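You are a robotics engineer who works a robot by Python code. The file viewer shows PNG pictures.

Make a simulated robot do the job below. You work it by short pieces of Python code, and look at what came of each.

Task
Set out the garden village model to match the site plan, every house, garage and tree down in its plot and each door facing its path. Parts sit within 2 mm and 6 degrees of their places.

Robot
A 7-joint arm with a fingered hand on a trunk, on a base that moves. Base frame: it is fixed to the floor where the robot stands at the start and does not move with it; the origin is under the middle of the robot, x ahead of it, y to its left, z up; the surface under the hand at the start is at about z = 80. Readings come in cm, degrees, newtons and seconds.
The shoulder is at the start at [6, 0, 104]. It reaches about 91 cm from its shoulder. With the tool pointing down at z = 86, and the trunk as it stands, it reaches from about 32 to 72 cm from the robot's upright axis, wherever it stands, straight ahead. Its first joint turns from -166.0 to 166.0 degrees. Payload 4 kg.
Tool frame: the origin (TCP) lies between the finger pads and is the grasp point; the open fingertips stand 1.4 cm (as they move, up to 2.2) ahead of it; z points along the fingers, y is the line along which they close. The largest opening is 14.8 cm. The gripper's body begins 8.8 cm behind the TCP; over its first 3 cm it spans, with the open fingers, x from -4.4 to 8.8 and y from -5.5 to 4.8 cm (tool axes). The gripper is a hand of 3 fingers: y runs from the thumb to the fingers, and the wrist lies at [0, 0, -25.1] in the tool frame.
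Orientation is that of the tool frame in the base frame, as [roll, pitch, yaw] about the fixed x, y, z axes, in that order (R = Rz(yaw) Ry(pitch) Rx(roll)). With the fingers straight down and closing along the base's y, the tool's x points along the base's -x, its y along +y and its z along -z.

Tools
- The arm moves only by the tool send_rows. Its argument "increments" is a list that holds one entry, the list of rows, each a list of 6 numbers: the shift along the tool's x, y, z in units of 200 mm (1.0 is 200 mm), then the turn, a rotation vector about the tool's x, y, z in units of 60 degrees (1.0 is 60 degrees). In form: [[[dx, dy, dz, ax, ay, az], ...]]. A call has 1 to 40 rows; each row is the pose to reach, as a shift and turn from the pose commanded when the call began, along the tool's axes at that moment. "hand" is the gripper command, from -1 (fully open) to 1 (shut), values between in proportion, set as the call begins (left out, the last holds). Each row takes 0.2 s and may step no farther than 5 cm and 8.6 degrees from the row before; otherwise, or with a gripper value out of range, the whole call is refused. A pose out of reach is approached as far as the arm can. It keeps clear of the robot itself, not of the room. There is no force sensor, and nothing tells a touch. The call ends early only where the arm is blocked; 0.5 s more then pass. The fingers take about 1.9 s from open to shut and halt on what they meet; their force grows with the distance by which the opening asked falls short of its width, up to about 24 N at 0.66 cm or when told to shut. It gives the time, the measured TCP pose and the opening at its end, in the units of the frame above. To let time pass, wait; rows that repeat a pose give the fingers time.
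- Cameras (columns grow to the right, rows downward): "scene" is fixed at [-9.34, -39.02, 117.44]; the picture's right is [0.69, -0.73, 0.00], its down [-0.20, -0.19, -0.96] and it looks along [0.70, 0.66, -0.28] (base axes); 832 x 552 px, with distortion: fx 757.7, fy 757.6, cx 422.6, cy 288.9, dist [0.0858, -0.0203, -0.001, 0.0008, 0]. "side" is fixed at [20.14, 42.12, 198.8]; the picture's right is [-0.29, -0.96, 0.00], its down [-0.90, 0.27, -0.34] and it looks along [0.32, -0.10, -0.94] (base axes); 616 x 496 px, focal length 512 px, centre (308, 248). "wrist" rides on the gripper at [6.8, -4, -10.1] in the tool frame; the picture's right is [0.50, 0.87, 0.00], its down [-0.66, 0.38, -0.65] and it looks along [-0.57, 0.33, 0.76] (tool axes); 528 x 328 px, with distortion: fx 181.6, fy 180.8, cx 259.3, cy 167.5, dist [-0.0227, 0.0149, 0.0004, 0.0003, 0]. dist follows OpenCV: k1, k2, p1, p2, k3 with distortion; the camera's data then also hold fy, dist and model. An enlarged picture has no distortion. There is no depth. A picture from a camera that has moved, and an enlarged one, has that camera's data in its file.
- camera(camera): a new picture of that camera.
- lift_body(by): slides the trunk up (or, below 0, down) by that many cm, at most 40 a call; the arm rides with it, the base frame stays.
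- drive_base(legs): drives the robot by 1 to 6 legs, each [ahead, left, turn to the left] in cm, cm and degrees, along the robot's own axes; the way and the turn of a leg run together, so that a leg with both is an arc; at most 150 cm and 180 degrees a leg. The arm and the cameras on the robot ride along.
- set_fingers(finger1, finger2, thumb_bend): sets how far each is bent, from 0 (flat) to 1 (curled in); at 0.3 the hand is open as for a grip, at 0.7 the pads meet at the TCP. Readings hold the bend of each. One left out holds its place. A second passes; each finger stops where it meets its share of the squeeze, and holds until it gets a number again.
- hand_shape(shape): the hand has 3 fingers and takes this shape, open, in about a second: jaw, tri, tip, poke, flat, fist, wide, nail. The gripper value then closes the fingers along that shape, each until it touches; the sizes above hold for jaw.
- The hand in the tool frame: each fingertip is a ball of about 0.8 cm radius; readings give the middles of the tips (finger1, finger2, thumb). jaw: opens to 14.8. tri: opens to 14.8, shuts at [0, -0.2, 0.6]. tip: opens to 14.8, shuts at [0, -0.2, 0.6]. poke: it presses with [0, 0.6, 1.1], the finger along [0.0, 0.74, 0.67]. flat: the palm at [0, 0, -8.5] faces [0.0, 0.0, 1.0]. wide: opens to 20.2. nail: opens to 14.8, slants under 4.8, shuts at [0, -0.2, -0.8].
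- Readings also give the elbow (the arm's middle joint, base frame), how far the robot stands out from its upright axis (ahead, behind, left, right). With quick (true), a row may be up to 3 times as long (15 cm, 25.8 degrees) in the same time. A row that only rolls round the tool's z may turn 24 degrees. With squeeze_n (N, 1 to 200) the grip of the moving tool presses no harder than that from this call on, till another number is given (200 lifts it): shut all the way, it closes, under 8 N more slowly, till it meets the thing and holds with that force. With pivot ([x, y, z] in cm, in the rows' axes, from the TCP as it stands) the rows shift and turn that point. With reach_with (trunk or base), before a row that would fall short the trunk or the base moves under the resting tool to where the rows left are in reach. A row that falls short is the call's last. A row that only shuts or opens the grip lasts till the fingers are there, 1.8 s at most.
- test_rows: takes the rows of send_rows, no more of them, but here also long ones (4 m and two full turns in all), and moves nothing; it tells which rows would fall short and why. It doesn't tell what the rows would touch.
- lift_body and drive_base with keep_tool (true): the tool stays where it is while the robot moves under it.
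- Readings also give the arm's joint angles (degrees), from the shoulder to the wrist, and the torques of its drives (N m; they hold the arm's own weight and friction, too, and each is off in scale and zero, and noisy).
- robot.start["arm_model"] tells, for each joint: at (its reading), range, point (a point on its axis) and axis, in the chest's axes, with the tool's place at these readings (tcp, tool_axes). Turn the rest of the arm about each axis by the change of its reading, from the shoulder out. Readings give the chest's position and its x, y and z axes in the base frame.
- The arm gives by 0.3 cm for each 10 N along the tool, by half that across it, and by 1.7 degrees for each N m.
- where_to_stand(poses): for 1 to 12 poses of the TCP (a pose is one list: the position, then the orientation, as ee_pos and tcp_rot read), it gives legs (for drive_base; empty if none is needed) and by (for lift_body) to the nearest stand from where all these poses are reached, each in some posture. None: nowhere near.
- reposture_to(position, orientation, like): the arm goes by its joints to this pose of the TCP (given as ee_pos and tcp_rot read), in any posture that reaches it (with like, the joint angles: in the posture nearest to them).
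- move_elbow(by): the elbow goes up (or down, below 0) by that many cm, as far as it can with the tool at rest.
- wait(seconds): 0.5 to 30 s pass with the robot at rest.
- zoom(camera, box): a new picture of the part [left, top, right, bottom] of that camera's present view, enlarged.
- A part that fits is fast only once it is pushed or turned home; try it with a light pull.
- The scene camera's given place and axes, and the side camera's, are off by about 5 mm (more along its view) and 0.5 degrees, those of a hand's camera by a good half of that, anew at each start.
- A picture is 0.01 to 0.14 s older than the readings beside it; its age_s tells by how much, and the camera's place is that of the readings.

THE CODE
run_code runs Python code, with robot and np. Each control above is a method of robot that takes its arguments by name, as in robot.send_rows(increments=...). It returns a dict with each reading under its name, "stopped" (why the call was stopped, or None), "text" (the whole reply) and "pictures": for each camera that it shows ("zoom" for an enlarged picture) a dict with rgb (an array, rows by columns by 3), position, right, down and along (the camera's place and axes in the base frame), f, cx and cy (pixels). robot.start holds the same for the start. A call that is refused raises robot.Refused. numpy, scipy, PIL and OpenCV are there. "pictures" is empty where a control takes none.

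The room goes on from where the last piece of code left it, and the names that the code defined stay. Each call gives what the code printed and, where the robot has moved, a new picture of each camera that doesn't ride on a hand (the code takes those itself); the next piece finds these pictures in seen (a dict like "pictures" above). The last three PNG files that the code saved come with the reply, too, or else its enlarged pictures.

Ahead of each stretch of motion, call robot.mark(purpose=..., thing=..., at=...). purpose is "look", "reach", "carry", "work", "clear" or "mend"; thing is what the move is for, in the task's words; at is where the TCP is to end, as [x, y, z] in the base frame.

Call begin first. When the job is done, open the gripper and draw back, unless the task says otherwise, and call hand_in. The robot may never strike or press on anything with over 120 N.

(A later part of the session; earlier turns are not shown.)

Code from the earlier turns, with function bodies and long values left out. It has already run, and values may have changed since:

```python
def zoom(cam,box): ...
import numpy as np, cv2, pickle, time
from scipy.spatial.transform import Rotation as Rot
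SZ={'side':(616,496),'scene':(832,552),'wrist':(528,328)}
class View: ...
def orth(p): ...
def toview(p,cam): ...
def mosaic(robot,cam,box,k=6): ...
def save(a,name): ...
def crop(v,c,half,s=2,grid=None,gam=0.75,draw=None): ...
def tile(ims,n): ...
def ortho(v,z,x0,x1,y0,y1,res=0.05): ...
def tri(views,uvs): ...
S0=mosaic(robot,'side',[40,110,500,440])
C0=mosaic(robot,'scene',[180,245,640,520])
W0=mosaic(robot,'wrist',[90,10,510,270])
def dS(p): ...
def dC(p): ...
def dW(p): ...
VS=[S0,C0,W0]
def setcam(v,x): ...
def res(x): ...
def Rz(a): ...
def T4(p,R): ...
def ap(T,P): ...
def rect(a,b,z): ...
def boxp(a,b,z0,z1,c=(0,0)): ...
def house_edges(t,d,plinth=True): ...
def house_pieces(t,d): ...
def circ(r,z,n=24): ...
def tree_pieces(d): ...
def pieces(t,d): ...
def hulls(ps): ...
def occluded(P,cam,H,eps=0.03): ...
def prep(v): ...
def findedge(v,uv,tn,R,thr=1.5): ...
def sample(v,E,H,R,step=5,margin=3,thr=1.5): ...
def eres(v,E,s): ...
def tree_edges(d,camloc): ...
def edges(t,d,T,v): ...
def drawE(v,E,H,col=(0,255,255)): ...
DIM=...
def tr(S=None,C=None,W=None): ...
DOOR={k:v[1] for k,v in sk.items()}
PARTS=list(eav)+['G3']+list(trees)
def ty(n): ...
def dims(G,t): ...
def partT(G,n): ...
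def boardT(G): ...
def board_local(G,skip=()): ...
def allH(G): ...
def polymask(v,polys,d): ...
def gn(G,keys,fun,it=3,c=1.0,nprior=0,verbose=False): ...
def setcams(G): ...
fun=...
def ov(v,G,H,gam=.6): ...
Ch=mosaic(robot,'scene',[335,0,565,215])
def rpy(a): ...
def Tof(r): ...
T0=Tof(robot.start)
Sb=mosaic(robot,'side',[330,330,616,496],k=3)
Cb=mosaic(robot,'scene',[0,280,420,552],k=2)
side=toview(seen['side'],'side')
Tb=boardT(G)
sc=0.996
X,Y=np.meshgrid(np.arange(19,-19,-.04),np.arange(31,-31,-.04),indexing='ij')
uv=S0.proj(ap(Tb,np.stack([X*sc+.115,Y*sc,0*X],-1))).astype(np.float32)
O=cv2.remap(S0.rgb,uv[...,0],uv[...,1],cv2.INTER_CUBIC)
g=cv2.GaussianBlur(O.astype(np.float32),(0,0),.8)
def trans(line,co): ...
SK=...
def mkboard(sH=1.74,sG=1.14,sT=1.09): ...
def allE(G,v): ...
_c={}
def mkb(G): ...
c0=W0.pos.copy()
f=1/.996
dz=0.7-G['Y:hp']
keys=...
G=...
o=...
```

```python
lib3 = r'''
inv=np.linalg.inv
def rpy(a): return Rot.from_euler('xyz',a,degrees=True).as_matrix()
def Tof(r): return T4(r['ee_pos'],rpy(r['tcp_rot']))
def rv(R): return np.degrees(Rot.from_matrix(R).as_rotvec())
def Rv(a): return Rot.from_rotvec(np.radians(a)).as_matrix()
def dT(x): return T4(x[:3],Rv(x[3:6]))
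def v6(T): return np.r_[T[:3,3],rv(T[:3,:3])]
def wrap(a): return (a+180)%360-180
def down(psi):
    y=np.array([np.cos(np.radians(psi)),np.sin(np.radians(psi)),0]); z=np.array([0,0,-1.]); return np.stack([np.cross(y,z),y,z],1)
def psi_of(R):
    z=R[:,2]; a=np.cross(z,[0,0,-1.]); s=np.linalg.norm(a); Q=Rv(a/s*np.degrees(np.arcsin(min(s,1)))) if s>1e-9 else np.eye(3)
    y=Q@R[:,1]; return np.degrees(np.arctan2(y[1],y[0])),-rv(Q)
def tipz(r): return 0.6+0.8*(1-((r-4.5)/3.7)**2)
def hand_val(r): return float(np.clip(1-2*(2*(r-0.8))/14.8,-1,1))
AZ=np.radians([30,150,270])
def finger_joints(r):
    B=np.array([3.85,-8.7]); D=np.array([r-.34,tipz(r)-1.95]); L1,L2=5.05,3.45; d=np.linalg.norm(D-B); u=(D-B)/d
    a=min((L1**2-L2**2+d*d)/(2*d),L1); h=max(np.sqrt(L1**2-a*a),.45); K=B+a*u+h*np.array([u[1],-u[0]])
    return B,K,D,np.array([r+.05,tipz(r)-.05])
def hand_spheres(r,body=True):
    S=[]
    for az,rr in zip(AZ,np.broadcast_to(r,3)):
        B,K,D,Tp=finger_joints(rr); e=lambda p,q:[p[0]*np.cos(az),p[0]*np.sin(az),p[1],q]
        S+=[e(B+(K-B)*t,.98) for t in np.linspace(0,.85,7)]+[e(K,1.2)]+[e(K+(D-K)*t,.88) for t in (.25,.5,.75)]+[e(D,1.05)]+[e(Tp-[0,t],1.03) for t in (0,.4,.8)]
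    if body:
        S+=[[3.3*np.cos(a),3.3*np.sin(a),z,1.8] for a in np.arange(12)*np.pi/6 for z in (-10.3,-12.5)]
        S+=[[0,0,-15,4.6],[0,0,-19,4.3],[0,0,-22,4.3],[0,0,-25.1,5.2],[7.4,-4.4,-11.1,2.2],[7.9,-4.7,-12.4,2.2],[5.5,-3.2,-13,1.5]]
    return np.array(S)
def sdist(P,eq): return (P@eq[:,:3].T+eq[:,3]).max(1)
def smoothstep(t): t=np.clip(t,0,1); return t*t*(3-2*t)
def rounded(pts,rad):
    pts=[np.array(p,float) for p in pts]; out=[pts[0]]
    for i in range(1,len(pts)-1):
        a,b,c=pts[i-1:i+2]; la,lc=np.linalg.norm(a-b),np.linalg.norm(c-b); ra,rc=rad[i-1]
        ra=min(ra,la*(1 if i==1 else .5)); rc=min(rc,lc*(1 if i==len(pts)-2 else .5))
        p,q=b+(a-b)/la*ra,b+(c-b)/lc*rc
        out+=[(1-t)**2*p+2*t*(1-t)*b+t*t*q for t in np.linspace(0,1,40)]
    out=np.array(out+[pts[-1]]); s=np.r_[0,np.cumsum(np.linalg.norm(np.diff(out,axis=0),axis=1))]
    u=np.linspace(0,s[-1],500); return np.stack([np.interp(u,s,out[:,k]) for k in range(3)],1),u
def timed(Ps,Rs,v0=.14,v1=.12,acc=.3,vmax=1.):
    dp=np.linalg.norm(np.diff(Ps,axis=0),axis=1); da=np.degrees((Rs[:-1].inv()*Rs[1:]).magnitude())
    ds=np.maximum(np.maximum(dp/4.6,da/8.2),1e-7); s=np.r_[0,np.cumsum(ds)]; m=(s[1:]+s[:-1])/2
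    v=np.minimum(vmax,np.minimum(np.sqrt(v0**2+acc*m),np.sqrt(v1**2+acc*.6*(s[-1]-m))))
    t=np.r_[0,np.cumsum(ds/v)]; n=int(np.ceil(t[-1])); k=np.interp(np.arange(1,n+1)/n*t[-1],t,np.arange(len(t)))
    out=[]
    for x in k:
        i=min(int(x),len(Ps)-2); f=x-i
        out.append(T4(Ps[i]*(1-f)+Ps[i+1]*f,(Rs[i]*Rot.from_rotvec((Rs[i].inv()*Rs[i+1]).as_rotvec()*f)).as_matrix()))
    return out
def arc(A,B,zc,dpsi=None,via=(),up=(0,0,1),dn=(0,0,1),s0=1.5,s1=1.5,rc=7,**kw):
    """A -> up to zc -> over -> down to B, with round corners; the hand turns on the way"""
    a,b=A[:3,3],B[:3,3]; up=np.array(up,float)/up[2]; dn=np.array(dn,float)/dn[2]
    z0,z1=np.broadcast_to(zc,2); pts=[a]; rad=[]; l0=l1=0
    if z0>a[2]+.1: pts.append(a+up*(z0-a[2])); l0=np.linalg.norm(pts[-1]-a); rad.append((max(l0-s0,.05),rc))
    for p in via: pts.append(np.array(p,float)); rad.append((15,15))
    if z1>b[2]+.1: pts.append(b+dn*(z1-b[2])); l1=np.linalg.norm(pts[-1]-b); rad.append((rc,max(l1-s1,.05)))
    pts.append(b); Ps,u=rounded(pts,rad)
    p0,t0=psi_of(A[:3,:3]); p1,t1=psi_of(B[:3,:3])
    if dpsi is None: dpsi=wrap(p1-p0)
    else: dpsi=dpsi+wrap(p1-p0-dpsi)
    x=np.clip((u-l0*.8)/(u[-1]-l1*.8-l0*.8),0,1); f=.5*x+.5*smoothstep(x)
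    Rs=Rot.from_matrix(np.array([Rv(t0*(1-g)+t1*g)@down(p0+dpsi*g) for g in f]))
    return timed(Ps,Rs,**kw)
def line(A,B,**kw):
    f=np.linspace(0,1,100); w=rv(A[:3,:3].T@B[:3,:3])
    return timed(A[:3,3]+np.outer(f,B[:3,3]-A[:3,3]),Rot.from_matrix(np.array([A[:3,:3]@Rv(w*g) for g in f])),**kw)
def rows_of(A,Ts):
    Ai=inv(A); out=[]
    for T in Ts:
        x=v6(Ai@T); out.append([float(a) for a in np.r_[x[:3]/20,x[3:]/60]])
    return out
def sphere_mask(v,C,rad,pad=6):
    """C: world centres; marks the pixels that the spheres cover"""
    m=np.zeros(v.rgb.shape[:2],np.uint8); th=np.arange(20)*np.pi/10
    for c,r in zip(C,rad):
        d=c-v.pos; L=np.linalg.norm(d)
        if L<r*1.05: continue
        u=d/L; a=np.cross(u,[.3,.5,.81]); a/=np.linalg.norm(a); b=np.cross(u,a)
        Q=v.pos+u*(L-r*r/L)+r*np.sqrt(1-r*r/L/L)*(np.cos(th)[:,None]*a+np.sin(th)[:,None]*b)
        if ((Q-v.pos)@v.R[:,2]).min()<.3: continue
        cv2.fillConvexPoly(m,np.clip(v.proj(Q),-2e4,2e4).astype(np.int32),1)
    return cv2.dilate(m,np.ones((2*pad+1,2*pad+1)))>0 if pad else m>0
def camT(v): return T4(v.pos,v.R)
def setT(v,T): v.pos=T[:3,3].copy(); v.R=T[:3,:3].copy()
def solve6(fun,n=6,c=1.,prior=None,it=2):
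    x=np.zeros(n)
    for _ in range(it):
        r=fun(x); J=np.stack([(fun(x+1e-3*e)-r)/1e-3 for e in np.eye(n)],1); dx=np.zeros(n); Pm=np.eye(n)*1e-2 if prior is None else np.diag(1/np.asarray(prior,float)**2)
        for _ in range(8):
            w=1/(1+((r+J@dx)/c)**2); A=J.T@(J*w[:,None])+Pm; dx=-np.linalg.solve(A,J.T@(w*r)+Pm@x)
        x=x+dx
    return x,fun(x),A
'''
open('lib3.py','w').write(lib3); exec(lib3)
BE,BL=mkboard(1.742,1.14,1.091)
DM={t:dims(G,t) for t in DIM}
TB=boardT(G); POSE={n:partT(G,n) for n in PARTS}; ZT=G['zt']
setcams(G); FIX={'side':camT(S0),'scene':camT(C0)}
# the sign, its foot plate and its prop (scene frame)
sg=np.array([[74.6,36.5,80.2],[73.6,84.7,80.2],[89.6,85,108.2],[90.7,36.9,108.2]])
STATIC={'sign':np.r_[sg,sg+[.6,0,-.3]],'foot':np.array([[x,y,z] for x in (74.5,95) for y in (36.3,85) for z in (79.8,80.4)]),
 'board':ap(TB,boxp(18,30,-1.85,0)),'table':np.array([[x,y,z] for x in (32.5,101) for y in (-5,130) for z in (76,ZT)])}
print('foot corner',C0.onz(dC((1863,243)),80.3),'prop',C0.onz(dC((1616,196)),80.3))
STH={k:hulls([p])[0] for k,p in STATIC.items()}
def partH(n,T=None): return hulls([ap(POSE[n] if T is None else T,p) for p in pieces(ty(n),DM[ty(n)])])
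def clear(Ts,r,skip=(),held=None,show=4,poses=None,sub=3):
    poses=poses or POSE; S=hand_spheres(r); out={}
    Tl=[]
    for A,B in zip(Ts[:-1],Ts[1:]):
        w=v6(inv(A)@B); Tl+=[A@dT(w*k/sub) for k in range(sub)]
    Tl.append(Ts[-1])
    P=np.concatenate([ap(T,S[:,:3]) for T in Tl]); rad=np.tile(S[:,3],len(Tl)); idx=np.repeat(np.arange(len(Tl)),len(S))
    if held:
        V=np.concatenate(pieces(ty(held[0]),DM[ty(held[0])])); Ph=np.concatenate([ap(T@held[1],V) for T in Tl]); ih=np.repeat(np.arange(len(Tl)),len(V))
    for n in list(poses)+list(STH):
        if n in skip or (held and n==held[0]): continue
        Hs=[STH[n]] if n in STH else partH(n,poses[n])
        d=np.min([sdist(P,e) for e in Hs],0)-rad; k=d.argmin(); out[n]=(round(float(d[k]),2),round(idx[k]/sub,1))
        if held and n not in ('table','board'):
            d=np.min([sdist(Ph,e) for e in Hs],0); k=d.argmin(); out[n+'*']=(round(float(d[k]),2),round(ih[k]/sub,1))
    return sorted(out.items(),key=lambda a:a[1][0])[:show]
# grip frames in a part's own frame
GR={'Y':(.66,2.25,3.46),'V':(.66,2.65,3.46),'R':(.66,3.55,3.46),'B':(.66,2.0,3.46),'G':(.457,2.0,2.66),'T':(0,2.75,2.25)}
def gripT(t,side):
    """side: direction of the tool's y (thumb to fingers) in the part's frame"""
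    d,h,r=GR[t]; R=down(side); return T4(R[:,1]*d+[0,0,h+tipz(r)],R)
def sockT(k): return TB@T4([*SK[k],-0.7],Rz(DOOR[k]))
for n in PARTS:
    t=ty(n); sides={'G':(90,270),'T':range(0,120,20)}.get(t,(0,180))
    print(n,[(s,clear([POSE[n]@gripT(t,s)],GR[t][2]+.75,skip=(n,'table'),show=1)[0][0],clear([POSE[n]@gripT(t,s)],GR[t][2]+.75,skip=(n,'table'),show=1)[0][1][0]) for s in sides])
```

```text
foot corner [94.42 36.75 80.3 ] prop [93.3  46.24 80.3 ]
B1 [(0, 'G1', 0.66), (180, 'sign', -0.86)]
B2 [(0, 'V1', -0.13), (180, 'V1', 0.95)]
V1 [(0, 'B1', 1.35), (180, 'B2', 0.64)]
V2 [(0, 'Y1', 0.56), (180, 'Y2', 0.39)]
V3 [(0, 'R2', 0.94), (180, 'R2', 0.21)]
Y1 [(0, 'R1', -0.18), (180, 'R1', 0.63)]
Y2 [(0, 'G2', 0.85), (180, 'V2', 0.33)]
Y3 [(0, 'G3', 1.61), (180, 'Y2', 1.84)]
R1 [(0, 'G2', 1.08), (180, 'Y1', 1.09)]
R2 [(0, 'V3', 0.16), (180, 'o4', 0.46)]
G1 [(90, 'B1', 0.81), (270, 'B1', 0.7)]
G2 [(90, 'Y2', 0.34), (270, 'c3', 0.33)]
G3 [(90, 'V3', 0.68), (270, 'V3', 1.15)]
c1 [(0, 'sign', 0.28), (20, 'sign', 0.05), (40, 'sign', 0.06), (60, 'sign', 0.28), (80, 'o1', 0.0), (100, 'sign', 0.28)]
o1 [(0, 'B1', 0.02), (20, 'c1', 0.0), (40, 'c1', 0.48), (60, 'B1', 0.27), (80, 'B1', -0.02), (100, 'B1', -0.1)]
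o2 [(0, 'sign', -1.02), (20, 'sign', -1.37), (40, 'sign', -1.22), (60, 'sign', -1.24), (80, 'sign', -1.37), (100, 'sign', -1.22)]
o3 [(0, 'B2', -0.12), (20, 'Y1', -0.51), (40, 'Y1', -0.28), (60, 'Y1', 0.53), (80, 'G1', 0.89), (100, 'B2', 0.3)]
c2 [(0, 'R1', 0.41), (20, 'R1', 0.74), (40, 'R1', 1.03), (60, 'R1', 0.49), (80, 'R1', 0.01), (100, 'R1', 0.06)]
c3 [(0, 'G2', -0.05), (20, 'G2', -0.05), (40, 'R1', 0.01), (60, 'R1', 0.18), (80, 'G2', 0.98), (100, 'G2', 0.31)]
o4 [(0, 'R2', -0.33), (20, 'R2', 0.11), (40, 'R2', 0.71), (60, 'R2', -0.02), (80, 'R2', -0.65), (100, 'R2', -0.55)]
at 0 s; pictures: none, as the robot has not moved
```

```python
lib4 = r'''
def go(Ts,hand=None,pre=0,post=0,test=True,**kw):
    """Ts: poses in the base frame"""
    global Tcmd,last
    Ts=[Tcmd.copy()]*pre+list(Ts)+[Ts[-1]]*post
    assert len(Ts)<=40,len(Ts)
    rows=rows_of(Tcmd,Ts)
    if hand is not None: kw['hand']=float(hand)
    last=robot.send_rows(increments=[rows],**kw); Tcmd=Ts[-1].copy()
    LOG.append((Tcmd.copy(),{k:v for k,v in last.items() if k!='pictures'}))
    e=Tof(last); rr=[round(float(np.hypot(*p[:2])),2) for p in last['fingertips']]
    print('rows',len(rows),'t',last['clock'],'stopped',last['stopped'],'pos',last['ee_pos'],'err',e[:3,3]-Tcmd[:3,3],rv(e[:3,:3]@Tcmd[:3,:3].T),'tips r',rr,'q',last['joint angles'])
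    return last
def test(Ts):
    r=robot.test_rows(increments=[rows_of(Tcmd,Ts)]); return r['text']
def tipsr(): return [float(np.hypot(*p[:2])) for p in last['fingertips']]
def mark(p,thing,T): robot.mark(purpose=p,thing=thing,at=[round(float(a),1) for a in T[:3,3]])
def shift(T,d): 
    T=T.copy(); T[:3,3]+=d; return T
def sceneH(skip=(),poses=None):
    poses=poses or POSE
    return [h for n in poses if n not in skip for h in partH(n,poses[n])]+[STH['board'],STH['sign']]
def handmask(v,Ttool,pad=8):
    S=hand_spheres(tipsr()); S=S[:-3] if v.cam=='wrist' else S
    v.mask=sphere_mask(v,ap(Ttool,S[:,:3]),S[:,3]*1.06,pad)
def fitcam(v,skip=(),Rs=(24,12,6,3,3),poses=None,parts=True,verbose=True):
    poses=poses or POSE; H=sceneH(poses=poses)
    for R in Rs:
        E=np.concatenate([ap(TB,BE)]+[edges(ty(n),DM[ty(n)],poses[n],v) for n in poses if n not in skip and parts])
        s=sample(v,E,H,R,step=8); T=camT(v)
        def fun(x): setT(v,T@dT(x)); return eres(v,E,s)
        x,r,A=solve6(fun,c=R/4); setT(v,T@dT(x))
    if verbose: print('cam fit n',len(r),'med',round(float(np.median(abs(r))),2),'inl',round(float((abs(r)<1).mean()),2))
    return camT(v)
def fitpart(vs,n,T,Rs=(20,10,5,3,3),prior=None,planar=False,poses=None,others=True,verbose=True):
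    t=ty(n); d=DM[t]; Ho=sceneH(skip=(n,),poses=poses) if others else []; c=T4([0,0,2.],np.eye(3)); ci=inv(c)
    ax=[0,1,5] if planar else list(range(6))
    if t=='T': ax=ax[:-1]
    for R in Rs:
        H=Ho+partH(n,T); El=[ap(inv(T),edges(t,d,T,v)) for v in vs]; ss=[sample(v,ap(T,E),H,R*(1 if v.cam=='wrist' else .6)//1+0,step=5,thr=1.2) for v,E in zip(vs,El)]
        def mv(x): y=np.zeros(6); y[ax]=x; return T@c@dT(y)@ci
        def fun(x): Tn=mv(x); return np.concatenate([eres(v,ap(Tn,E),s) for v,E,s in zip(vs,El,ss)])
        pr=np.array([.3,.3,.3,5,5,5])[ax]*(.25 if R>8 else 1)
        x,r,A=solve6(fun,n=len(ax),c=R/4,prior=pr); T=mv(x)
    if verbose: print(n,'fit n',[len(s[0]) for s in ss],'med',round(float(np.median(abs(r))),2),'inl',round(float((abs(r)<1).mean()),2),'sd',np.round(np.sqrt(np.diag(inv(A)))*1.5,3).tolist())
    return T
def overlay(v,poses=None,board=True,gam=.65):
    poses=poses or POSE; H=sceneH(poses=poses)
    im=(255*(v.rgb/255.)**gam).astype(np.uint8); m=getattr(v,'mask',None)
    E=np.concatenate([ap(TB,BE)]*board+[edges(ty(n),DM[ty(n)],poses[n],v) for n in poses])
    im2=im.copy()
    for p,c in drawE(v,E,H):
        if abs(p).max()<1e4: cv2.polylines(im2,[np.round(p*16).astype(np.int32)],False,c,1,cv2.LINE_AA,4)
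    if m is not None:
        im2[m]=im[m]; cs,_=cv2.findContours(m.astype(np.uint8),cv2.RETR_LIST,cv2.CHAIN_APPROX_SIMPLE); cv2.drawContours(im2,cs,-1,(255,255,0),1)
    return im2
def around(v,im,P,h,s=1):
    c=v.proj(P); M=np.array([[s,0,-(c[0]-h)*s],[0,s,-(c[1]-h)*s]]); M[:,2]=np.round(M[:,2]); return cv2.warpAffine(im,M,(int(2*h*s),int(2*h*s)),flags=cv2.INTER_CUBIC)
BASEV={}
def fixedview(cam,P,n=1):
    """sharp picture of a fixed camera round the scene point P"""
    p=robot.start['pictures'][cam]; b=View(None,p['f'],p['cx'],p['cy'],p['position'],orth(p),cam); setT(b,FIX[cam]); c=b.proj(P); W,H=SZ[cam]; w,h=W/12*(n*.92+.08),H/12*(n*.92+.08)
    v=mosaic(robot,cam,[c[0]-w,c[1]-h,c[0]+w,c[1]+h]); setT(v,FIX[cam]); return v
def wristview(box=(60,0,465,255)):
    v=mosaic(robot,'wrist',list(box)); v.Ttool=Tof(last); v.Tnom=T4(v.pos0,v.R0)
    setT(v,inv(XS)@v.Ttool@YM); handmask(v,inv(XS)@v.Ttool); return v
'''
open('lib4.py','w').write(lib4); exec(lib4)
XS=np.eye(4)   # scene frame -> base frame
YM=inv(T0)@camT(W0); YN=inv(T0)@T4(W0.pos0,W0.R0); print(v6(YM),v6(YN))
Tcmd=T4(robot.start['ee_pos'],down(90)); last=robot.start; LOG=[]
CAL=[(T0,camT(W0))]
g=POSE['Y3']@gripT('Y',180); hov=shift(g,[0,0,4.6])
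Ts=arc(Tcmd,hov,(0,95),s1=2,rc=6)
print(len(Ts),v6(hov),clear([Tcmd]+Ts,4.25),test(Ts))
mark('reach','cottage',g)
go(Ts,hand=hand_val(4.25))
```

```text
[  6.75  -3.91 -10.15 -36.59 -21.46  57.38] [  6.96  -4.06 -10.22 -36.86 -21.39  57.29]
12 [  47.68    1.22   88.05    3.05 -179.97   -0.  ] [('Y3', (1.18, np.float64(11.7))), ('G3', (3.53, np.float64(12.0))), ('V3', (3.61, np.float64(12.0))), ('G2', (4.72, np.float64(11.0)))] every row is in reach
fingertips at the last pose, as now bent (base frame): [[40.5, 5.0, 87.5], [54.7, 5.5, 87.5], [48.0, -7.0, 87.5]]
rows 12 t 2.9 stopped None pos [47.84, 1.16, 88.0] err [ 0.16 -0.06 -0.05] [ 0.11 -0.3   0.16] tips r [4.25, 4.19, 4.2] q [-0.1, 22.8, 1.7, 112.7, -0.9, 44.3, -89.8]
at 3 s; pictures: scene, side
```

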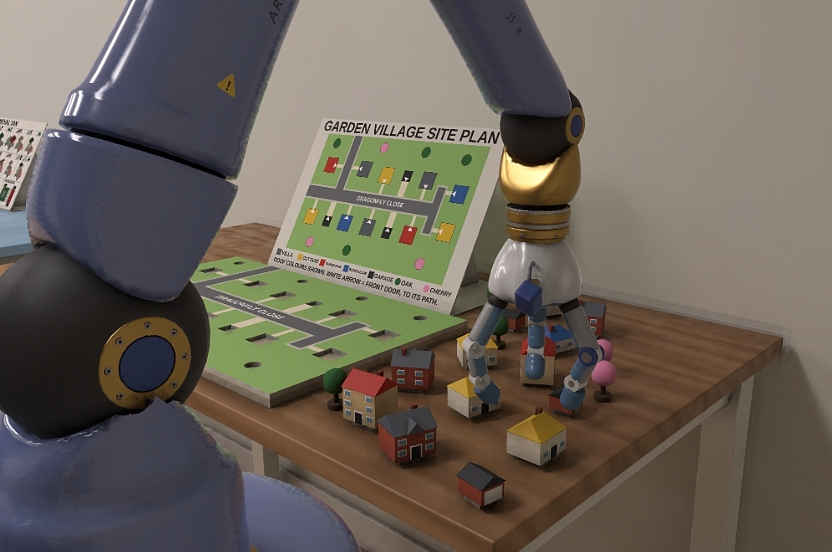

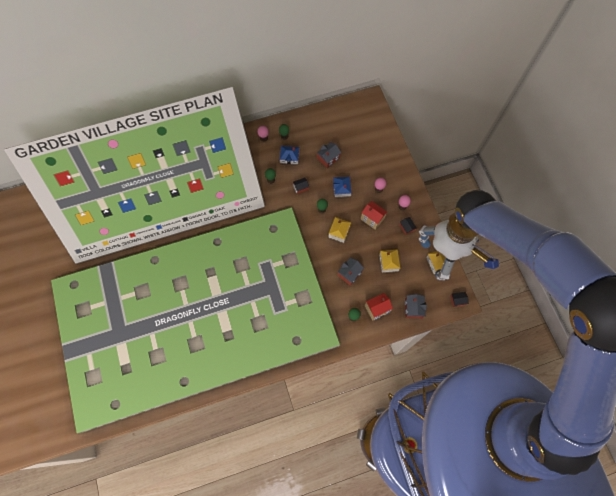

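```python
t=time.time(); v=wristview(); Tp=camT(v); print(time.time()-t)
Tc=fitcam(v); print('cam vs predicted',v6(inv(Tp)@Tc),Tc[:3,3]-Tp[:3,3]); print('nominal mount now',v6(inv(v.Ttool)@v.Tnom))
CAL.append((v.Ttool,Tc)); V1_=v
save(overlay(v)[::1,::1][:1500,200:2200],'a.png')
c=fixedview('scene',[47.7,1,87],2); handmask(c,Tof(last),0); save(overlay(c),'b.png')
print(last['fingertips'],last['bend'],last['finger_gap'])
```

```text
22.801368236541748
cam fit n 1621 med 0.51 inl 0.73
cam vs predicted [ 0.1  -0.01 -0.04  0.05  0.04  0.11] [-0.09  0.07  0.02]
nominal mount now [  6.87  -4.01 -10.18 -36.9  -21.32  57.3 ]
[[3.69, 2.1, 0.59], [-3.65, 2.06, 0.63], [0.08, -4.2, 0.59]] [0.52, 0.52, 0.51] 6.89
at 3 s; pictures: a.png, b.png
```

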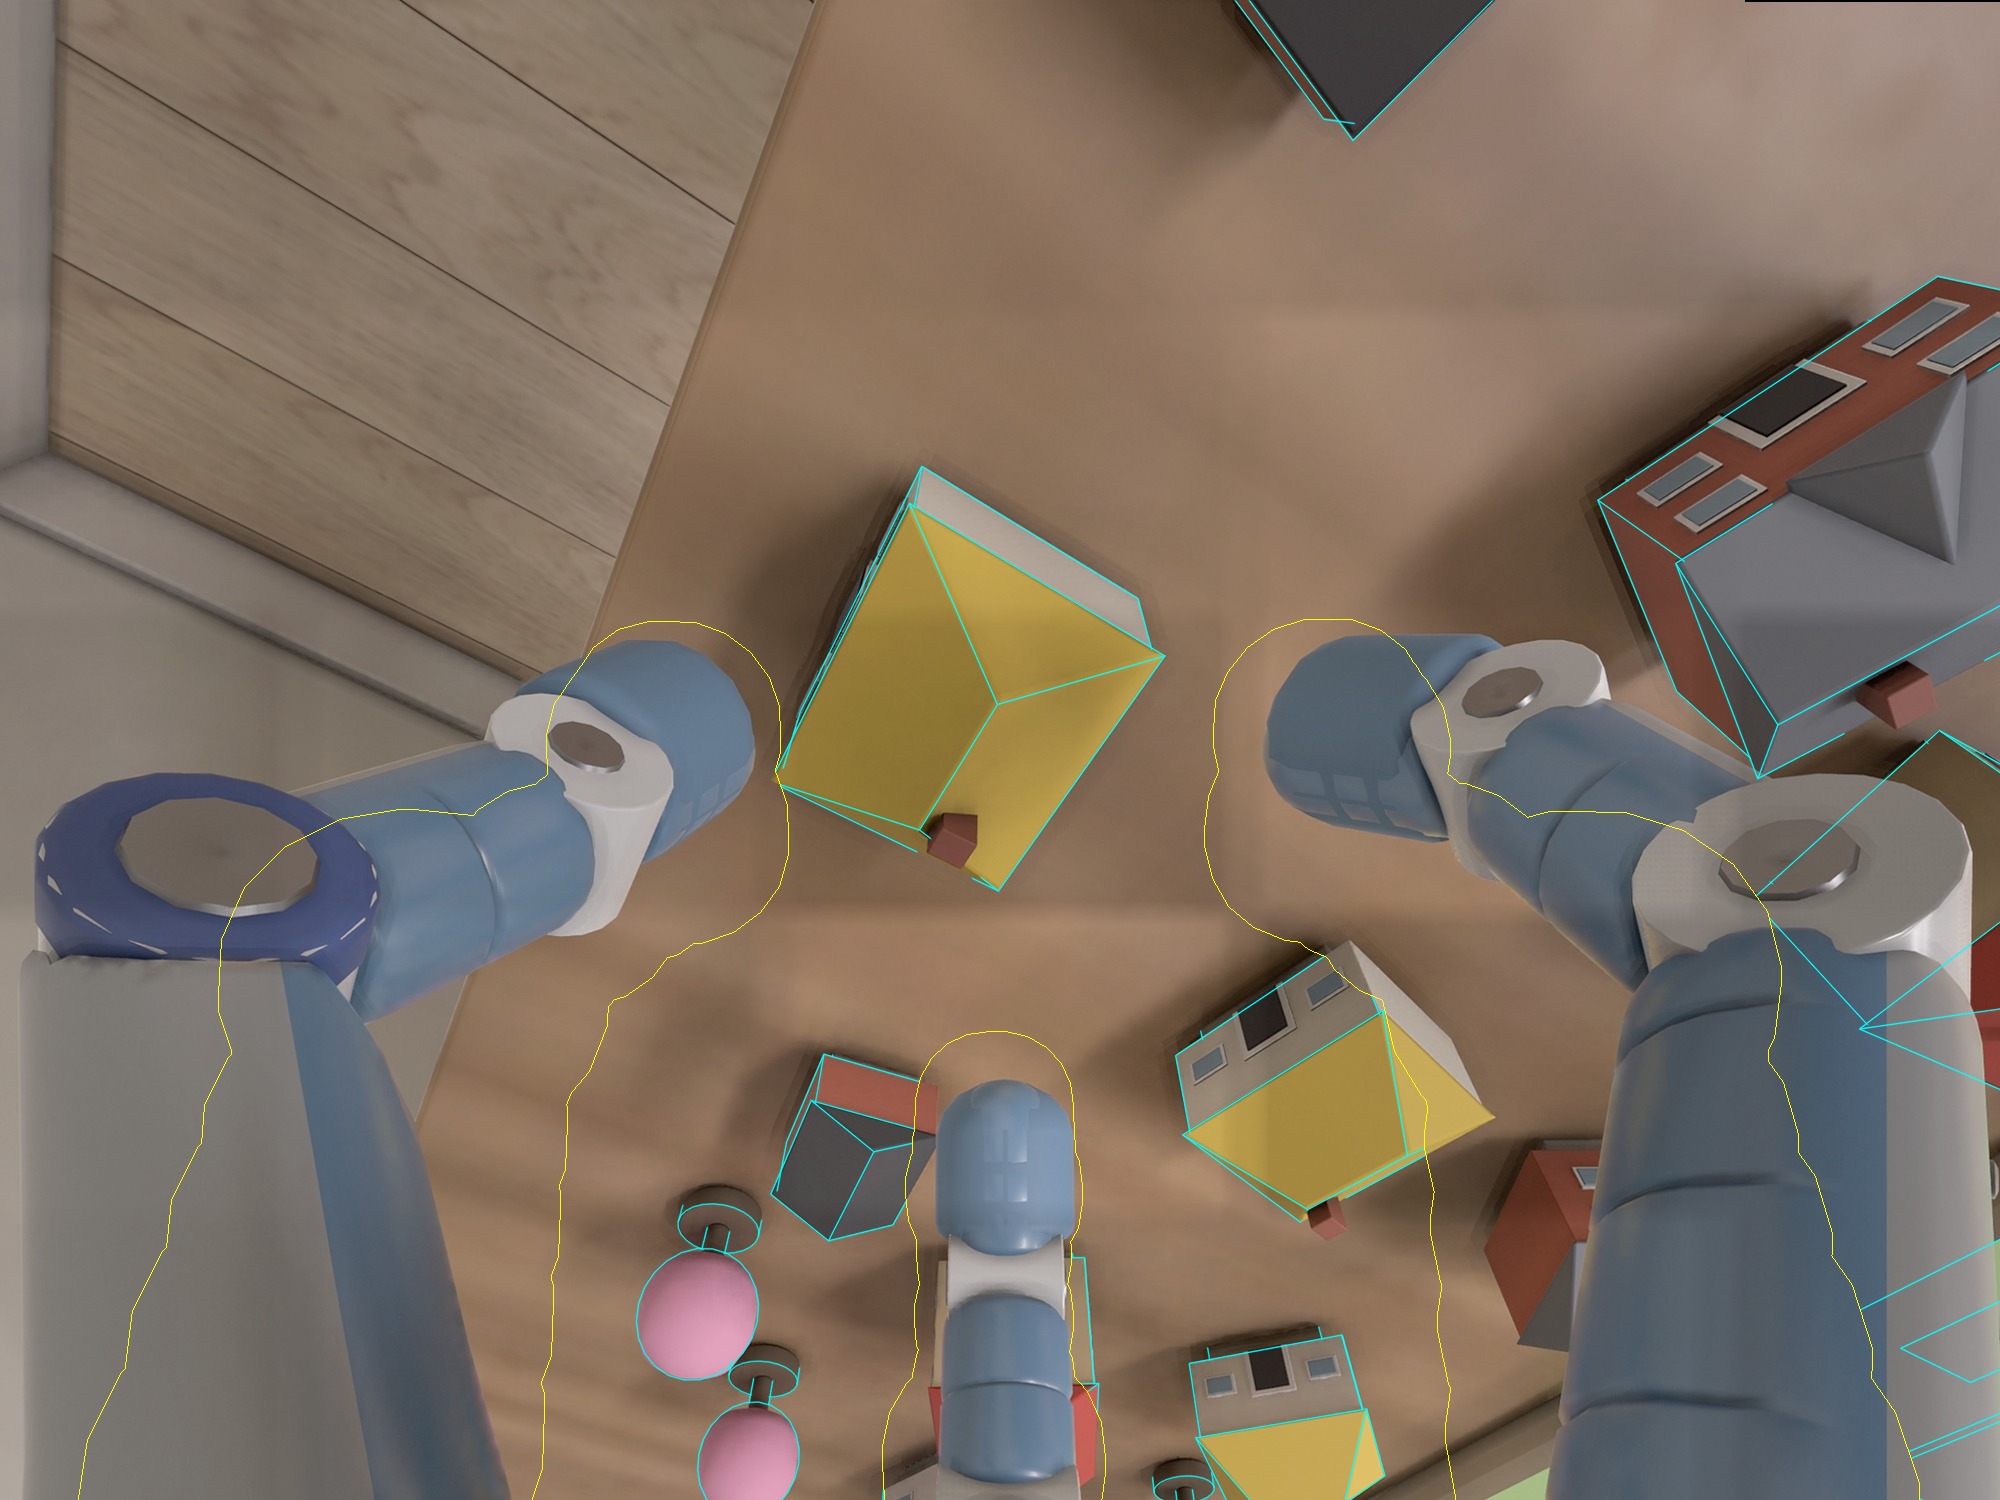

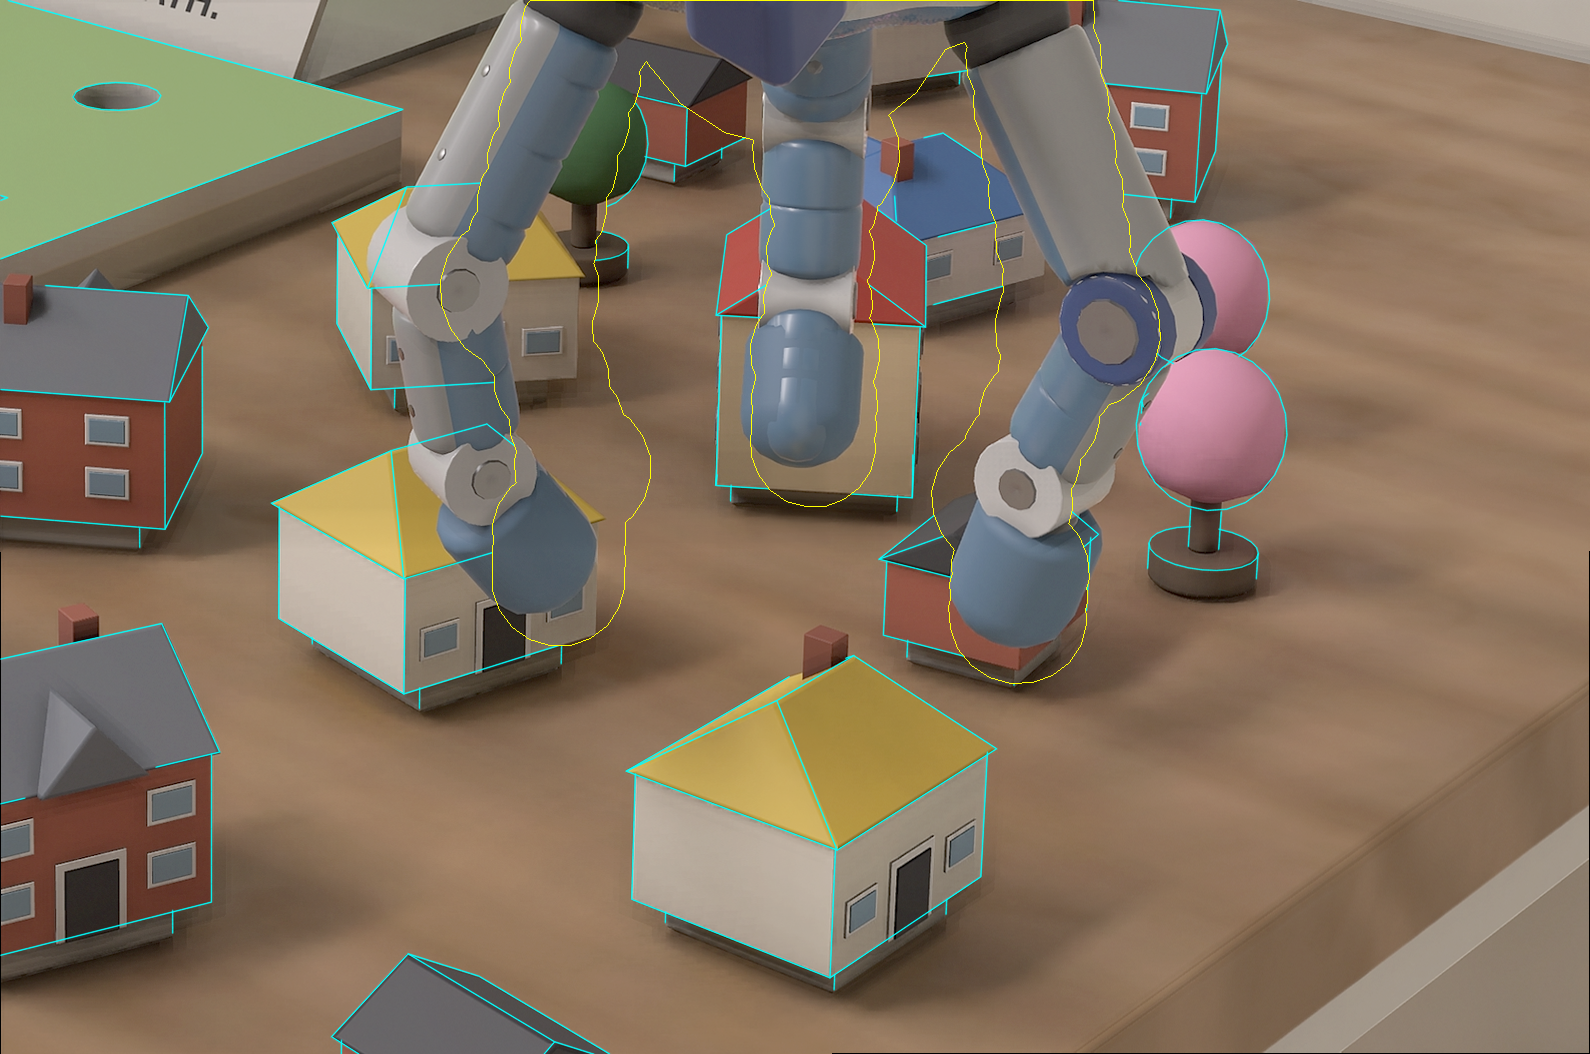

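```python
Tt=Tof(last); Ti=inv(Tt)
for nm,az,pw,pc in (('f1 K',30,(1990,857),(458,290)),('f1 D',30,(1702,690),(491,480)),('th K',270,(417,850),(1105,331)),('th D',270,(787,747),(1017,487)),
   ('f1 tip',30,(1555,728),(535,550)),('th tip',270,(865,728),(1016,582)),('f2 tip',150,(1205,1148),(802,410))):
    Pq,e=tri([v,c],[pw,pc]); q=ap(Ti,Pq); a=np.radians(az); print(nm,q,'radial,tangential',np.round([q[0]*np.cos(a)+q[1]*np.sin(a),-q[0]*np.sin(a)+q[1]*np.cos(a)],2),np.round(e,2))
```

```text
f1 K [ 6.12  2.46 -4.34] radial,tangential [ 6.53 -0.93] [0. 0.]
f1 D [ 5.52  2.2  -0.99] radial,tangential [ 5.88 -0.85] [0.01 0.01]
th K [ 1.25 -6.23 -4.45] radial,tangential [6.23 1.25] [0. 0.]
th D [ 1.1  -4.74 -1.39] radial,tangential [4.74 1.1 ] [0.02 0.02]
f1 tip [4.17 2.29 0.73] radial,tangential [ 4.75 -0.1 ] [0.01 0.01]
th tip [ 0.38 -4.33  0.64] radial,tangential [4.33 0.38] [0.08 0.08]
f2 tip [-3.73  2.44  0.79] radial,tangential [ 4.45 -0.25] [0.03 0.03]
at 3 s; pictures: none, as the robot has not moved
```

```python
lib5 = r'''
def tipz(r): return 0.6
TILT=[([0.8,2.25,4.2,8.2],[52,47,40,-9]),([0.8,2.25,4.2,8.2],[35,28,17.5,-9])]
def finger_joints(r,thumb=False):
    a=np.radians(np.interp(r,*TILT[int(thumb)])); Tp=np.array([r,.6]); u=np.array([np.sin(a),-np.cos(a)]); D=Tp+2.17*u
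    B=np.array([3.85,-8.85]); L1,L2=5.0,3.41; d=np.linalg.norm(D-B); w=(D-B)/d
    a=min((L1**2-L2**2+d*d)/(2*d),L1); h=max(np.sqrt(L1**2-a*a),.45); K=B+a*w+h*np.array([w[1],-w[0]])
    return B,K,D,Tp,u
def hand_spheres(r,body=True):
    S=[]
    for i,(az,rr) in enumerate(zip(AZ,np.broadcast_to(r,3))):
        B,K,D,Tp,u=finger_joints(rr,i==2); e=lambda p,q:[p[0]*np.cos(az),p[0]*np.sin(az),p[1],q]; o=np.array([-u[1],u[0]])
        S+=[e(B+(K-B)*t,1.0) for t in np.linspace(0,.85,7)]+[e(K,1.25)]+[e(K+(D-K)*t,.88) for t in (.25,.5,.75)]+[e(D,1.05)]+[e(Tp+u*t+o*s,q) for t,s,q in ((0.05,.15,.98),(.55,.22,1.02),(1.1,.3,1.05))]
    if body:
        S+=[[3.3*np.cos(a),3.3*np.sin(a),z,1.8] for a in np.arange(12)*np.pi/6 for z in (-10.3,-12.5)]
        S+=[[0,0,-15,4.6],[0,0,-19,4.3],[0,0,-22,4.3],[0,0,-25.1,5.2],[7.4,-4.4,-11.1,2.2],[7.9,-4.7,-12.4,2.2],[5.5,-3.2,-13,1.5]]
    return np.array(S)
'''
open('lib5.py','w').write(lib5); exec(lib5)
print(finger_joints(4.2),finger_joints(4.2,True),finger_joints(8.2))
XS=T4([.22,-.14,.1],np.eye(3))
def meanT(Ts): return T4(np.mean([T[:3,3] for T in Ts],0),Rot.from_matrix(np.array([T[:3,:3] for T in Ts])).mean().as_matrix())
YM=meanT([inv(a)@XS@b for a,b in CAL]); print(v6(YM))
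GR={'Y':(.66,2.1,3.46),'V':(.66,2.45,3.46),'R':(.66,3.3,3.46),'B':(.66,1.85,3.46),'G':(.457,1.85,2.66),'T':(0,3.15,2.25)}
handmask(c,inv(XS)@Tt,0); handmask(v,inv(XS)@Tt,0)
save(tile([cv2.resize(overlay(c),None,fx=.6,fy=.6,interpolation=cv2.INTER_AREA),cv2.resize(overlay(v),None,fx=.4,fy=.4,interpolation=cv2.INTER_AREA)],2),'a.png')
for n in PARTS:
    t=ty(n); sides={'G':(90,270),'T':range(0,360,40)}.get(t,(0,180)); o=[]
    for s in sides:
        k=clear([POSE[n]@gripT(t,s)],GR[t][2]+.6,skip=(n,'table'),show=2); o.append((s,k[0][0],k[0][1][0])+((k[1][0],k[1][1][0]) if t!='T' else ()))
    print(n,o)
```

```text
(array([ 3.85, -8.85]), array([ 6.17, -4.42]), array([ 5.59, -1.06]), array([4.2, 0.6]), array([ 0.64, -0.77])) (array([ 3.85, -8.85]), array([ 6.36, -4.53]), array([ 4.85, -1.47]), array([4.2, 0.6]), array([ 0.3 , -0.95])) (array([ 3.85, -8.85]), array([ 6.72, -4.76]), array([ 7.86, -1.54]), array([8.2, 0.6]), array([-0.16, -0.99]))
[  6.58  -4.01 -10.26 -36.59 -21.42  57.42]
B1 [(0, 'G1', 0.56, 'o1', 0.74), (180, 'sign', -0.54, 'V1', 0.35)]
B2 [(0, 'V1', -0.29, 'o3', -0.16), (180, 'V1', 0.85, 'R1', 1.16)]
V1 [(0, 'B1', 1.1, 'B2', 1.65), (180, 'B2', 0.5, 'B1', 2.63)]
V2 [(0, 'Y1', 0.36, 'R2', 0.6), (180, 'Y2', 0.27, 'R2', 0.84)]
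V3 [(0, 'R2', 0.04, 'Y3', 1.38), (180, 'R2', 0.33, 'Y2', 2.55)]
Y1 [(0, 'R1', -0.65, 'V2', 0.22), (180, 'o3', 0.47, 'R1', 0.54)]
Y2 [(0, 'G2', 0.67, 'V2', 1.34), (180, 'R2', 0.43, 'V2', 0.47)]
Y3 [(0, 'G3', 1.51, 'Y2', 1.86), (180, 'Y2', 1.75, 'G3', 1.98)]
R1 [(0, 'G2', 0.64, 'Y1', 1.2), (180, 'Y1', 0.96, 'Y2', 2.67)]
R2 [(0, 'V3', -0.0, 'o4', 1.61), (180, 'o4', 0.42, 'V2', 1.41)]
G1 [(90, 'B1', 0.82, 'board', 1.08), (270, 'B1', 0.63, 'o2', 0.73)]
G2 [(90, 'R1', -0.34, 'Y2', 0.06), (270, 'c3', -0.74, 'Y2', 1.95)]
G3 [(90, 'V3', 0.65, 'Y3', 1.96), (270, 'V3', 1.11, 'Y3', 1.86)]
c1 [(0, 'sign', 0.28), (40, 'sign', 0.06), (80, 'o1', -0.38), (120, 'sign', 0.28), (160, 'sign', 0.28), (200, 'o1', -0.7), (240, 'sign', 0.28), (280, 'sign', 0.28), (320, 'o1', -0.7)]
o1 [(0, 'c1', -0.17), (40, 'c1', 0.01), (80, 'B1', 0.15), (120, 'c1', -0.17), (160, 'c1', 0.01), (200, 'B1', 0.15), (240, 'c1', 0.03), (280, 'c1', 0.25), (320, 'B1', 0.26)]
o2 [(0, 'sign', -1.07), (40, 'sign', -1.33), (80, 'sign', -1.38), (120, 'sign', -1.07), (160, 'sign', -1.33), (200, 'sign', -1.38), (240, 'sign', -1.07), (280, 'sign', -1.31), (320, 'sign', -2.37)]
o3 [(0, 'B2', 0.06), (40, 'Y1', 0.1), (80, 'G1', 1.35), (120, 'B2', 0.15), (160, 'Y1', 0.07), (200, 'B2', 1.38), (240, 'B2', 0.06), (280, 'Y1', 0.07), (320, 'G1', 1.35)]
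c2 [(0, 'R1', 0.36), (40, 'R1', 1.48), (80, 'R1', -0.29), (120, 'R1', 0.36), (160, 'c3', 1.1), (200, 'R1', -0.29), (240, 'R1', 0.36), (280, 'c3', 1.1), (320, 'R1', -0.1)]
c3 [(0, 'G2', 0.06), (40, 'R1', -0.29), (80, 'G2', 0.49), (120, 'G2', -0.04), (160, 'R1', -0.29), (200, 'G2', 0.49), (240, 'G2', -0.04), (280, 'R1', -0.1), (320, 'G2', 0.67)]
o4 [(0, 'R2', -0.83), (40, 'R2', 0.4), (80, 'R2', -1.19), (120, 'R2', -0.84), (160, 'R2', 0.06), (200, 'R2', -1.26), (240, 'R2', -0.83), (280, 'R2', 0.06), (320, 'R2', -1.26)]
at 3 s; pictures: a.png
```

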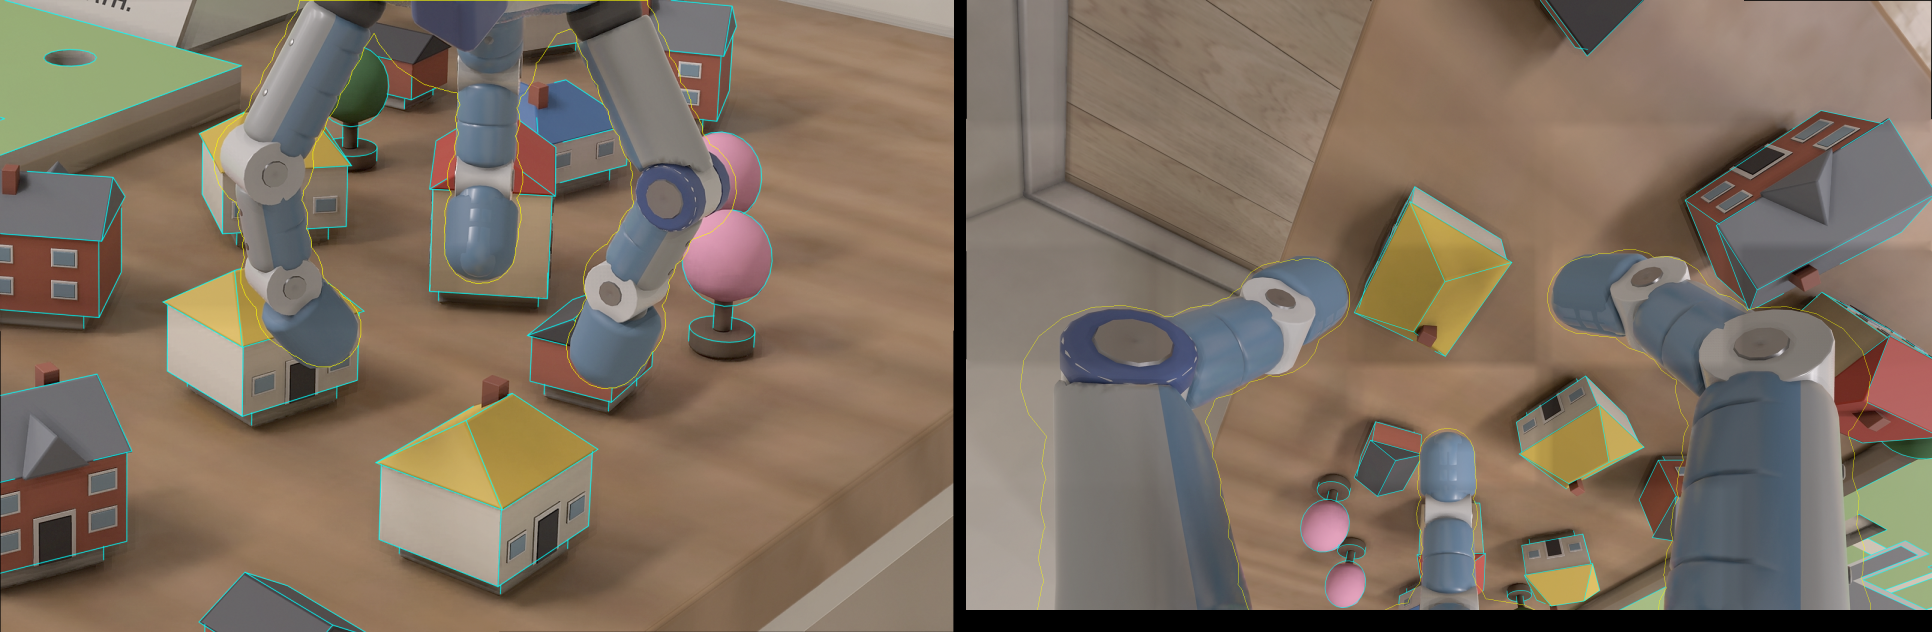

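```python
FULL={k:sockT(k) for k in SK}
for k in SK:
    t=ty(k); sides={'G':(0,90,180,270),'T':range(0,120,30)}.get(t,(0,180)); o=[]
    for s in sides:
        kk=clear([FULL[k]@gripT(t,s)],GR[t][2]+.5,skip=(k,'table','board'),show=3,poses=FULL); o.append((s,[(a,b[0]) for a,b in kk if b[0]<1.5]))
    print(k,o)
```

```text
Ra [(0, []), (180, [('oa', 0.85)])]
Va [(0, [('Ya', 1.01)]), (180, [('ca', 0.06)])]
Ya [(0, [('Va', 0.47), ('Ga', 0.53)]), (180, [('Va', -0.1), ('Ga', 0.09)])]
Ga [(0, [('Ya', -0.31), ('Vb', -0.03)]), (90, [('Ya', -0.03), ('ob', 0.62), ('Vb', 1.2)]), (180, [('Ya', -0.31), ('Vb', 0.01)]), (270, [('Vb', -0.23), ('Ya', 0.47)])]
Vb [(0, [('Ga', 0.54)]), (180, [('Ga', 0.39)])]
Ba [(0, [('Yb', 1.13)]), (180, [('Yb', 1.13)])]
Yb [(0, [('Ba', 1.49)]), (180, [('Ba', 1.49)])]
Yc [(0, [('Gb', 0.53)]), (180, [('Gb', -0.02)])]
Gb [(0, [('Yc', -0.4), ('Bb', -0.18)]), (90, [('Bb', -0.06), ('Yc', 0.33), ('cb', 0.53)]), (180, [('Yc', -0.4), ('Bb', -0.18), ('cb', 1.45)]), (270, [('Yc', -0.19), ('Bb', 0.42)])]
Bb [(0, [('Gb', 0.52), ('Vc', 0.87)]), (180, [('Gb', -0.28), ('Vc', 0.87), ('od', 1.38)])]
Vc [(0, [('Gc', 0.54), ('Bb', 1.0)]), (180, [('Gc', 0.39), ('Bb', 1.0)])]
Gc [(0, [('Rb', -0.16), ('Vc', -0.03)]), (90, [('Rb', -0.65), ('Vc', 1.2)]), (180, [('Rb', -0.04), ('Vc', 0.01)]), (270, [('Vc', -0.23), ('Rb', 1.18)])]
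Rb [(0, [('Gc', 0.97)]), (180, [('Gc', 0.82)])]
oa [(0, [('Ra', -0.43)]), (30, [('Ra', -0.16)]), (60, [('Ra', 1.11)]), (90, [('Ra', -0.27)])]
ca [(0, [('Va', 0.41), ('Ya', 0.65)]), (30, [('Ya', 0.86), ('Va', 0.99)]), (60, [('Va', 0.87), ('Ya', 1.48)]), (90, [('Va', 0.01)])]
ob [(0, [('Vb', 0.56), ('Ga', 1.07)]), (30, [('Vb', 0.42)]), (60, [('Vb', 1.04)]), (90, [('Ga', 0.92)])]
oc [(0, []), (30, []), (60, []), (90, [])]
cb [(0, [('Yc', 1.21)]), (30, [('Gb', 0.87), ('Yc', 0.96)]), (60, [('Yc', 0.31), ('Gb', 1.12)]), (90, [('Yc', 0.55)])]
od [(0, [('Vc', 0.89)]), (30, [('Vc', 0.27)]), (60, [('Bb', 0.96), ('Vc', 1.05)]), (90, [('Bb', 1.02)])]
cc [(0, [('Rb', 0.3)]), (30, [('Rb', 0.66)]), (60, [('Rb', 1.3), ('Yb', 1.46)]), (90, [('Rb', 1.18)])]
at 3 s; pictures: none, as the robot has not moved
```

```python
GR={'Y':(.66,2.3,3.46),'V':(.66,2.7,3.46),'R':(.66,3.5,3.46),'B':(.66,1.82,3.46),'G':(.457,1.8,2.66),'T':(0,3.15,2.25)}
def local(Tnow,Tgoal):
    """command that takes the tool from the seen pose Tnow to Tgoal (both in the scene frame)"""
    return T4(Tcmd[:3,3]+XS[:3,:3]@(Tgoal[:3,3]-Tnow[:3,3]),XS[:3,:3]@Tgoal[:3,:3]@Tnow[:3,:3].T@XS[:3,:3].T@Tcmd[:3,:3])
Tnow=camT(v)@inv(YM); g=POSE['Y3']@gripT('Y',180); B=local(Tnow,g)
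print(v6(Tnow),v6(g),v6(B))
go(line(Tcmd,B))
go([Tcmd],hand=1,squeeze_n=12)
print(last['text'])
```

```text
[ 47.57   1.33  87.91  -3.25 179.72   0.21] [  47.68    1.22   82.76    3.05 -179.97   -0.  ] [  47.78    1.12   82.9     2.85 -179.73    0.21]
rows 5 t 4.3 stopped None pos [47.87, 1.06, 82.9] err [ 0.09 -0.06 -0.  ] [-0.17 -0.06  0.18] tips r [4.25, 4.19, 4.2] q [-0.3, 29.1, 1.6, 113.9, -1.7, 37.2, -89.0]
rows 1 t 5.6 stopped None pos [47.87, 1.06, 82.91] err [ 0.09 -0.06  0.01] [-0.17 -0.06  0.18] tips r [3.23, 3.22, 3.27] q [-0.3, 29.1, 1.6, 113.9, -1.7, 37.2, -89.0]
clock: 5.6
ee_pos: [47.87, 1.06, 82.91]
tcp_rot: [-179.7, -0.2, -178.0]
finger_gap: 5.05
shape: jaw
bend: [0.57, 0.57, 0.56]
fingertips: [[2.83, 1.55, 0.48], [-2.81, 1.58, 0.48], [0.06, -3.27, 0.57]]
joint angles: [-0.3, 29.1, 1.6, 113.9, -1.7, 37.2, -89.0]
joint torques: [0.29, -13.73, 0.15, -4.64, -0.11, 0.03, 0.02]
elbow: [25.72, 0.12, 131.61]
joints allow a turn about the tool's z of: [310.0, -130.0]
trunk travel left (down, up): [-47.5, 11.5]
robot x, y, heading: [0.36, -0.11, 0.0]
stands out: [54.4, 28.5, 34.0, 26.1]
chest position: [0.09, -0.01, 103.97]
chest axes: [[1.0, 0.0, -0.0001], [0.0, 1.0, -0.0001], [0.0001, 0.0001, 1.0]]
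at 6 s; pictures: scene, side
```

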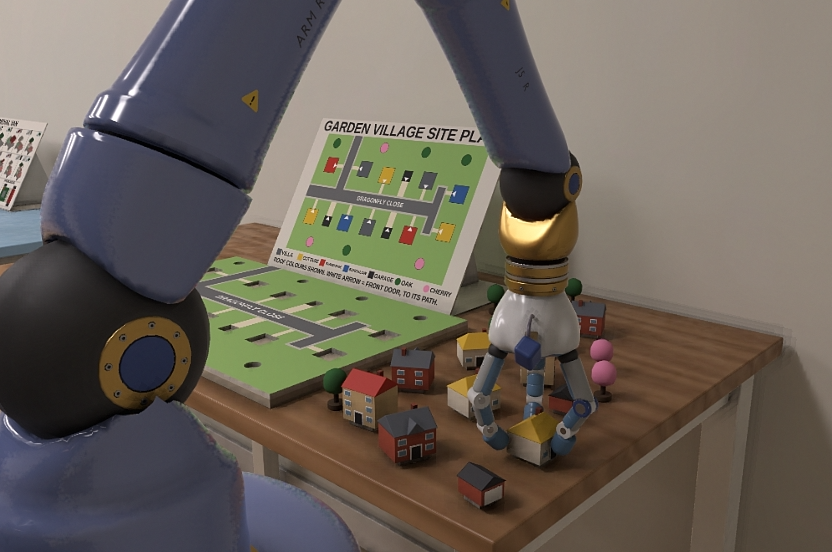

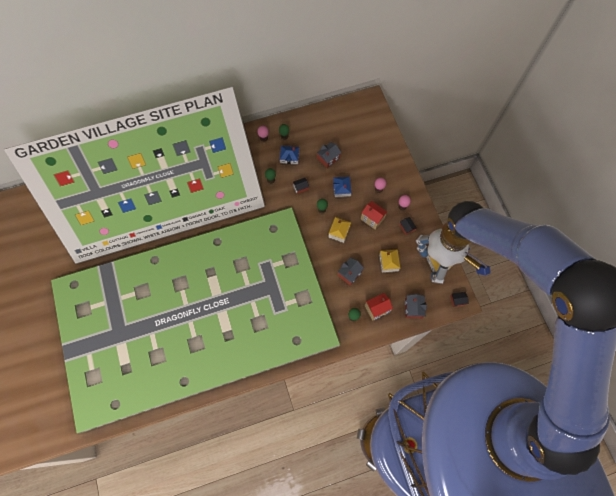

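```python
v=wristview(); Tp=camT(v); Tc=fitcam(v,skip=('Y3',)); print('cam vs predicted',Tc[:3,3]-Tp[:3,3],rv(Tc[:3,:3]@Tp[:3,:3].T))
CAL.append((v.Ttool,Tc)); Tnow=Tc@inv(YM)
c=fixedview('scene',[47.7,1,83],1); handmask(c,Tnow,4)
Ta=fitpart([v],'Y3',POSE['Y3']); Tb_=fitpart([v,c],'Y3',POSE['Y3']); Tc_=fitpart([c],'Y3',POSE['Y3'])
for T in (Ta,Tb_,Tc_): print('moved',v6(inv(POSE['Y3'])@T))
print('tips in the house frame',ap(inv(Tb_)@Tnow,last['fingertips']))
P2=dict(POSE); P2['Y3']=Tb_
save(around(v,overlay(v,P2),Tb_[:3,3]+[0,0,2],550),'a.png'); save(overlay(c,P2),'b.png')
```

```text
cam fit n 784 med 0.42 inl 0.78
cam vs predicted [-0.02  0.02  0.03] [ 0.1  -0.11  0.08]
Y3 fit n [390] med 0.4 inl 0.68 sd [0.004, 0.004, 0.007, 0.062, 0.076, 0.069]
Y3 fit n [392, 185] med 0.4 inl 0.75 sd [0.003, 0.003, 0.004, 0.057, 0.066, 0.065]
Y3 fit n [194] med 0.17 inl 0.98 sd [0.045, 0.064, 0.04, 0.143, 0.137, 0.166]
moved [ 0.02 -0.04  0.07 -0.17  0.14 -0.09]
moved [-0.   -0.02  0.02 -0.15  0.14 -0.09]
moved [-0.05  0.07 -0.02  0.2   0.1  -0.49]
tips in the house frame [[-2.22 -2.86  2.49]
 [-2.27  2.78  2.49]
 [ 2.59 -0.07  2.43]]
at 6 s; pictures: a.png, b.png
```

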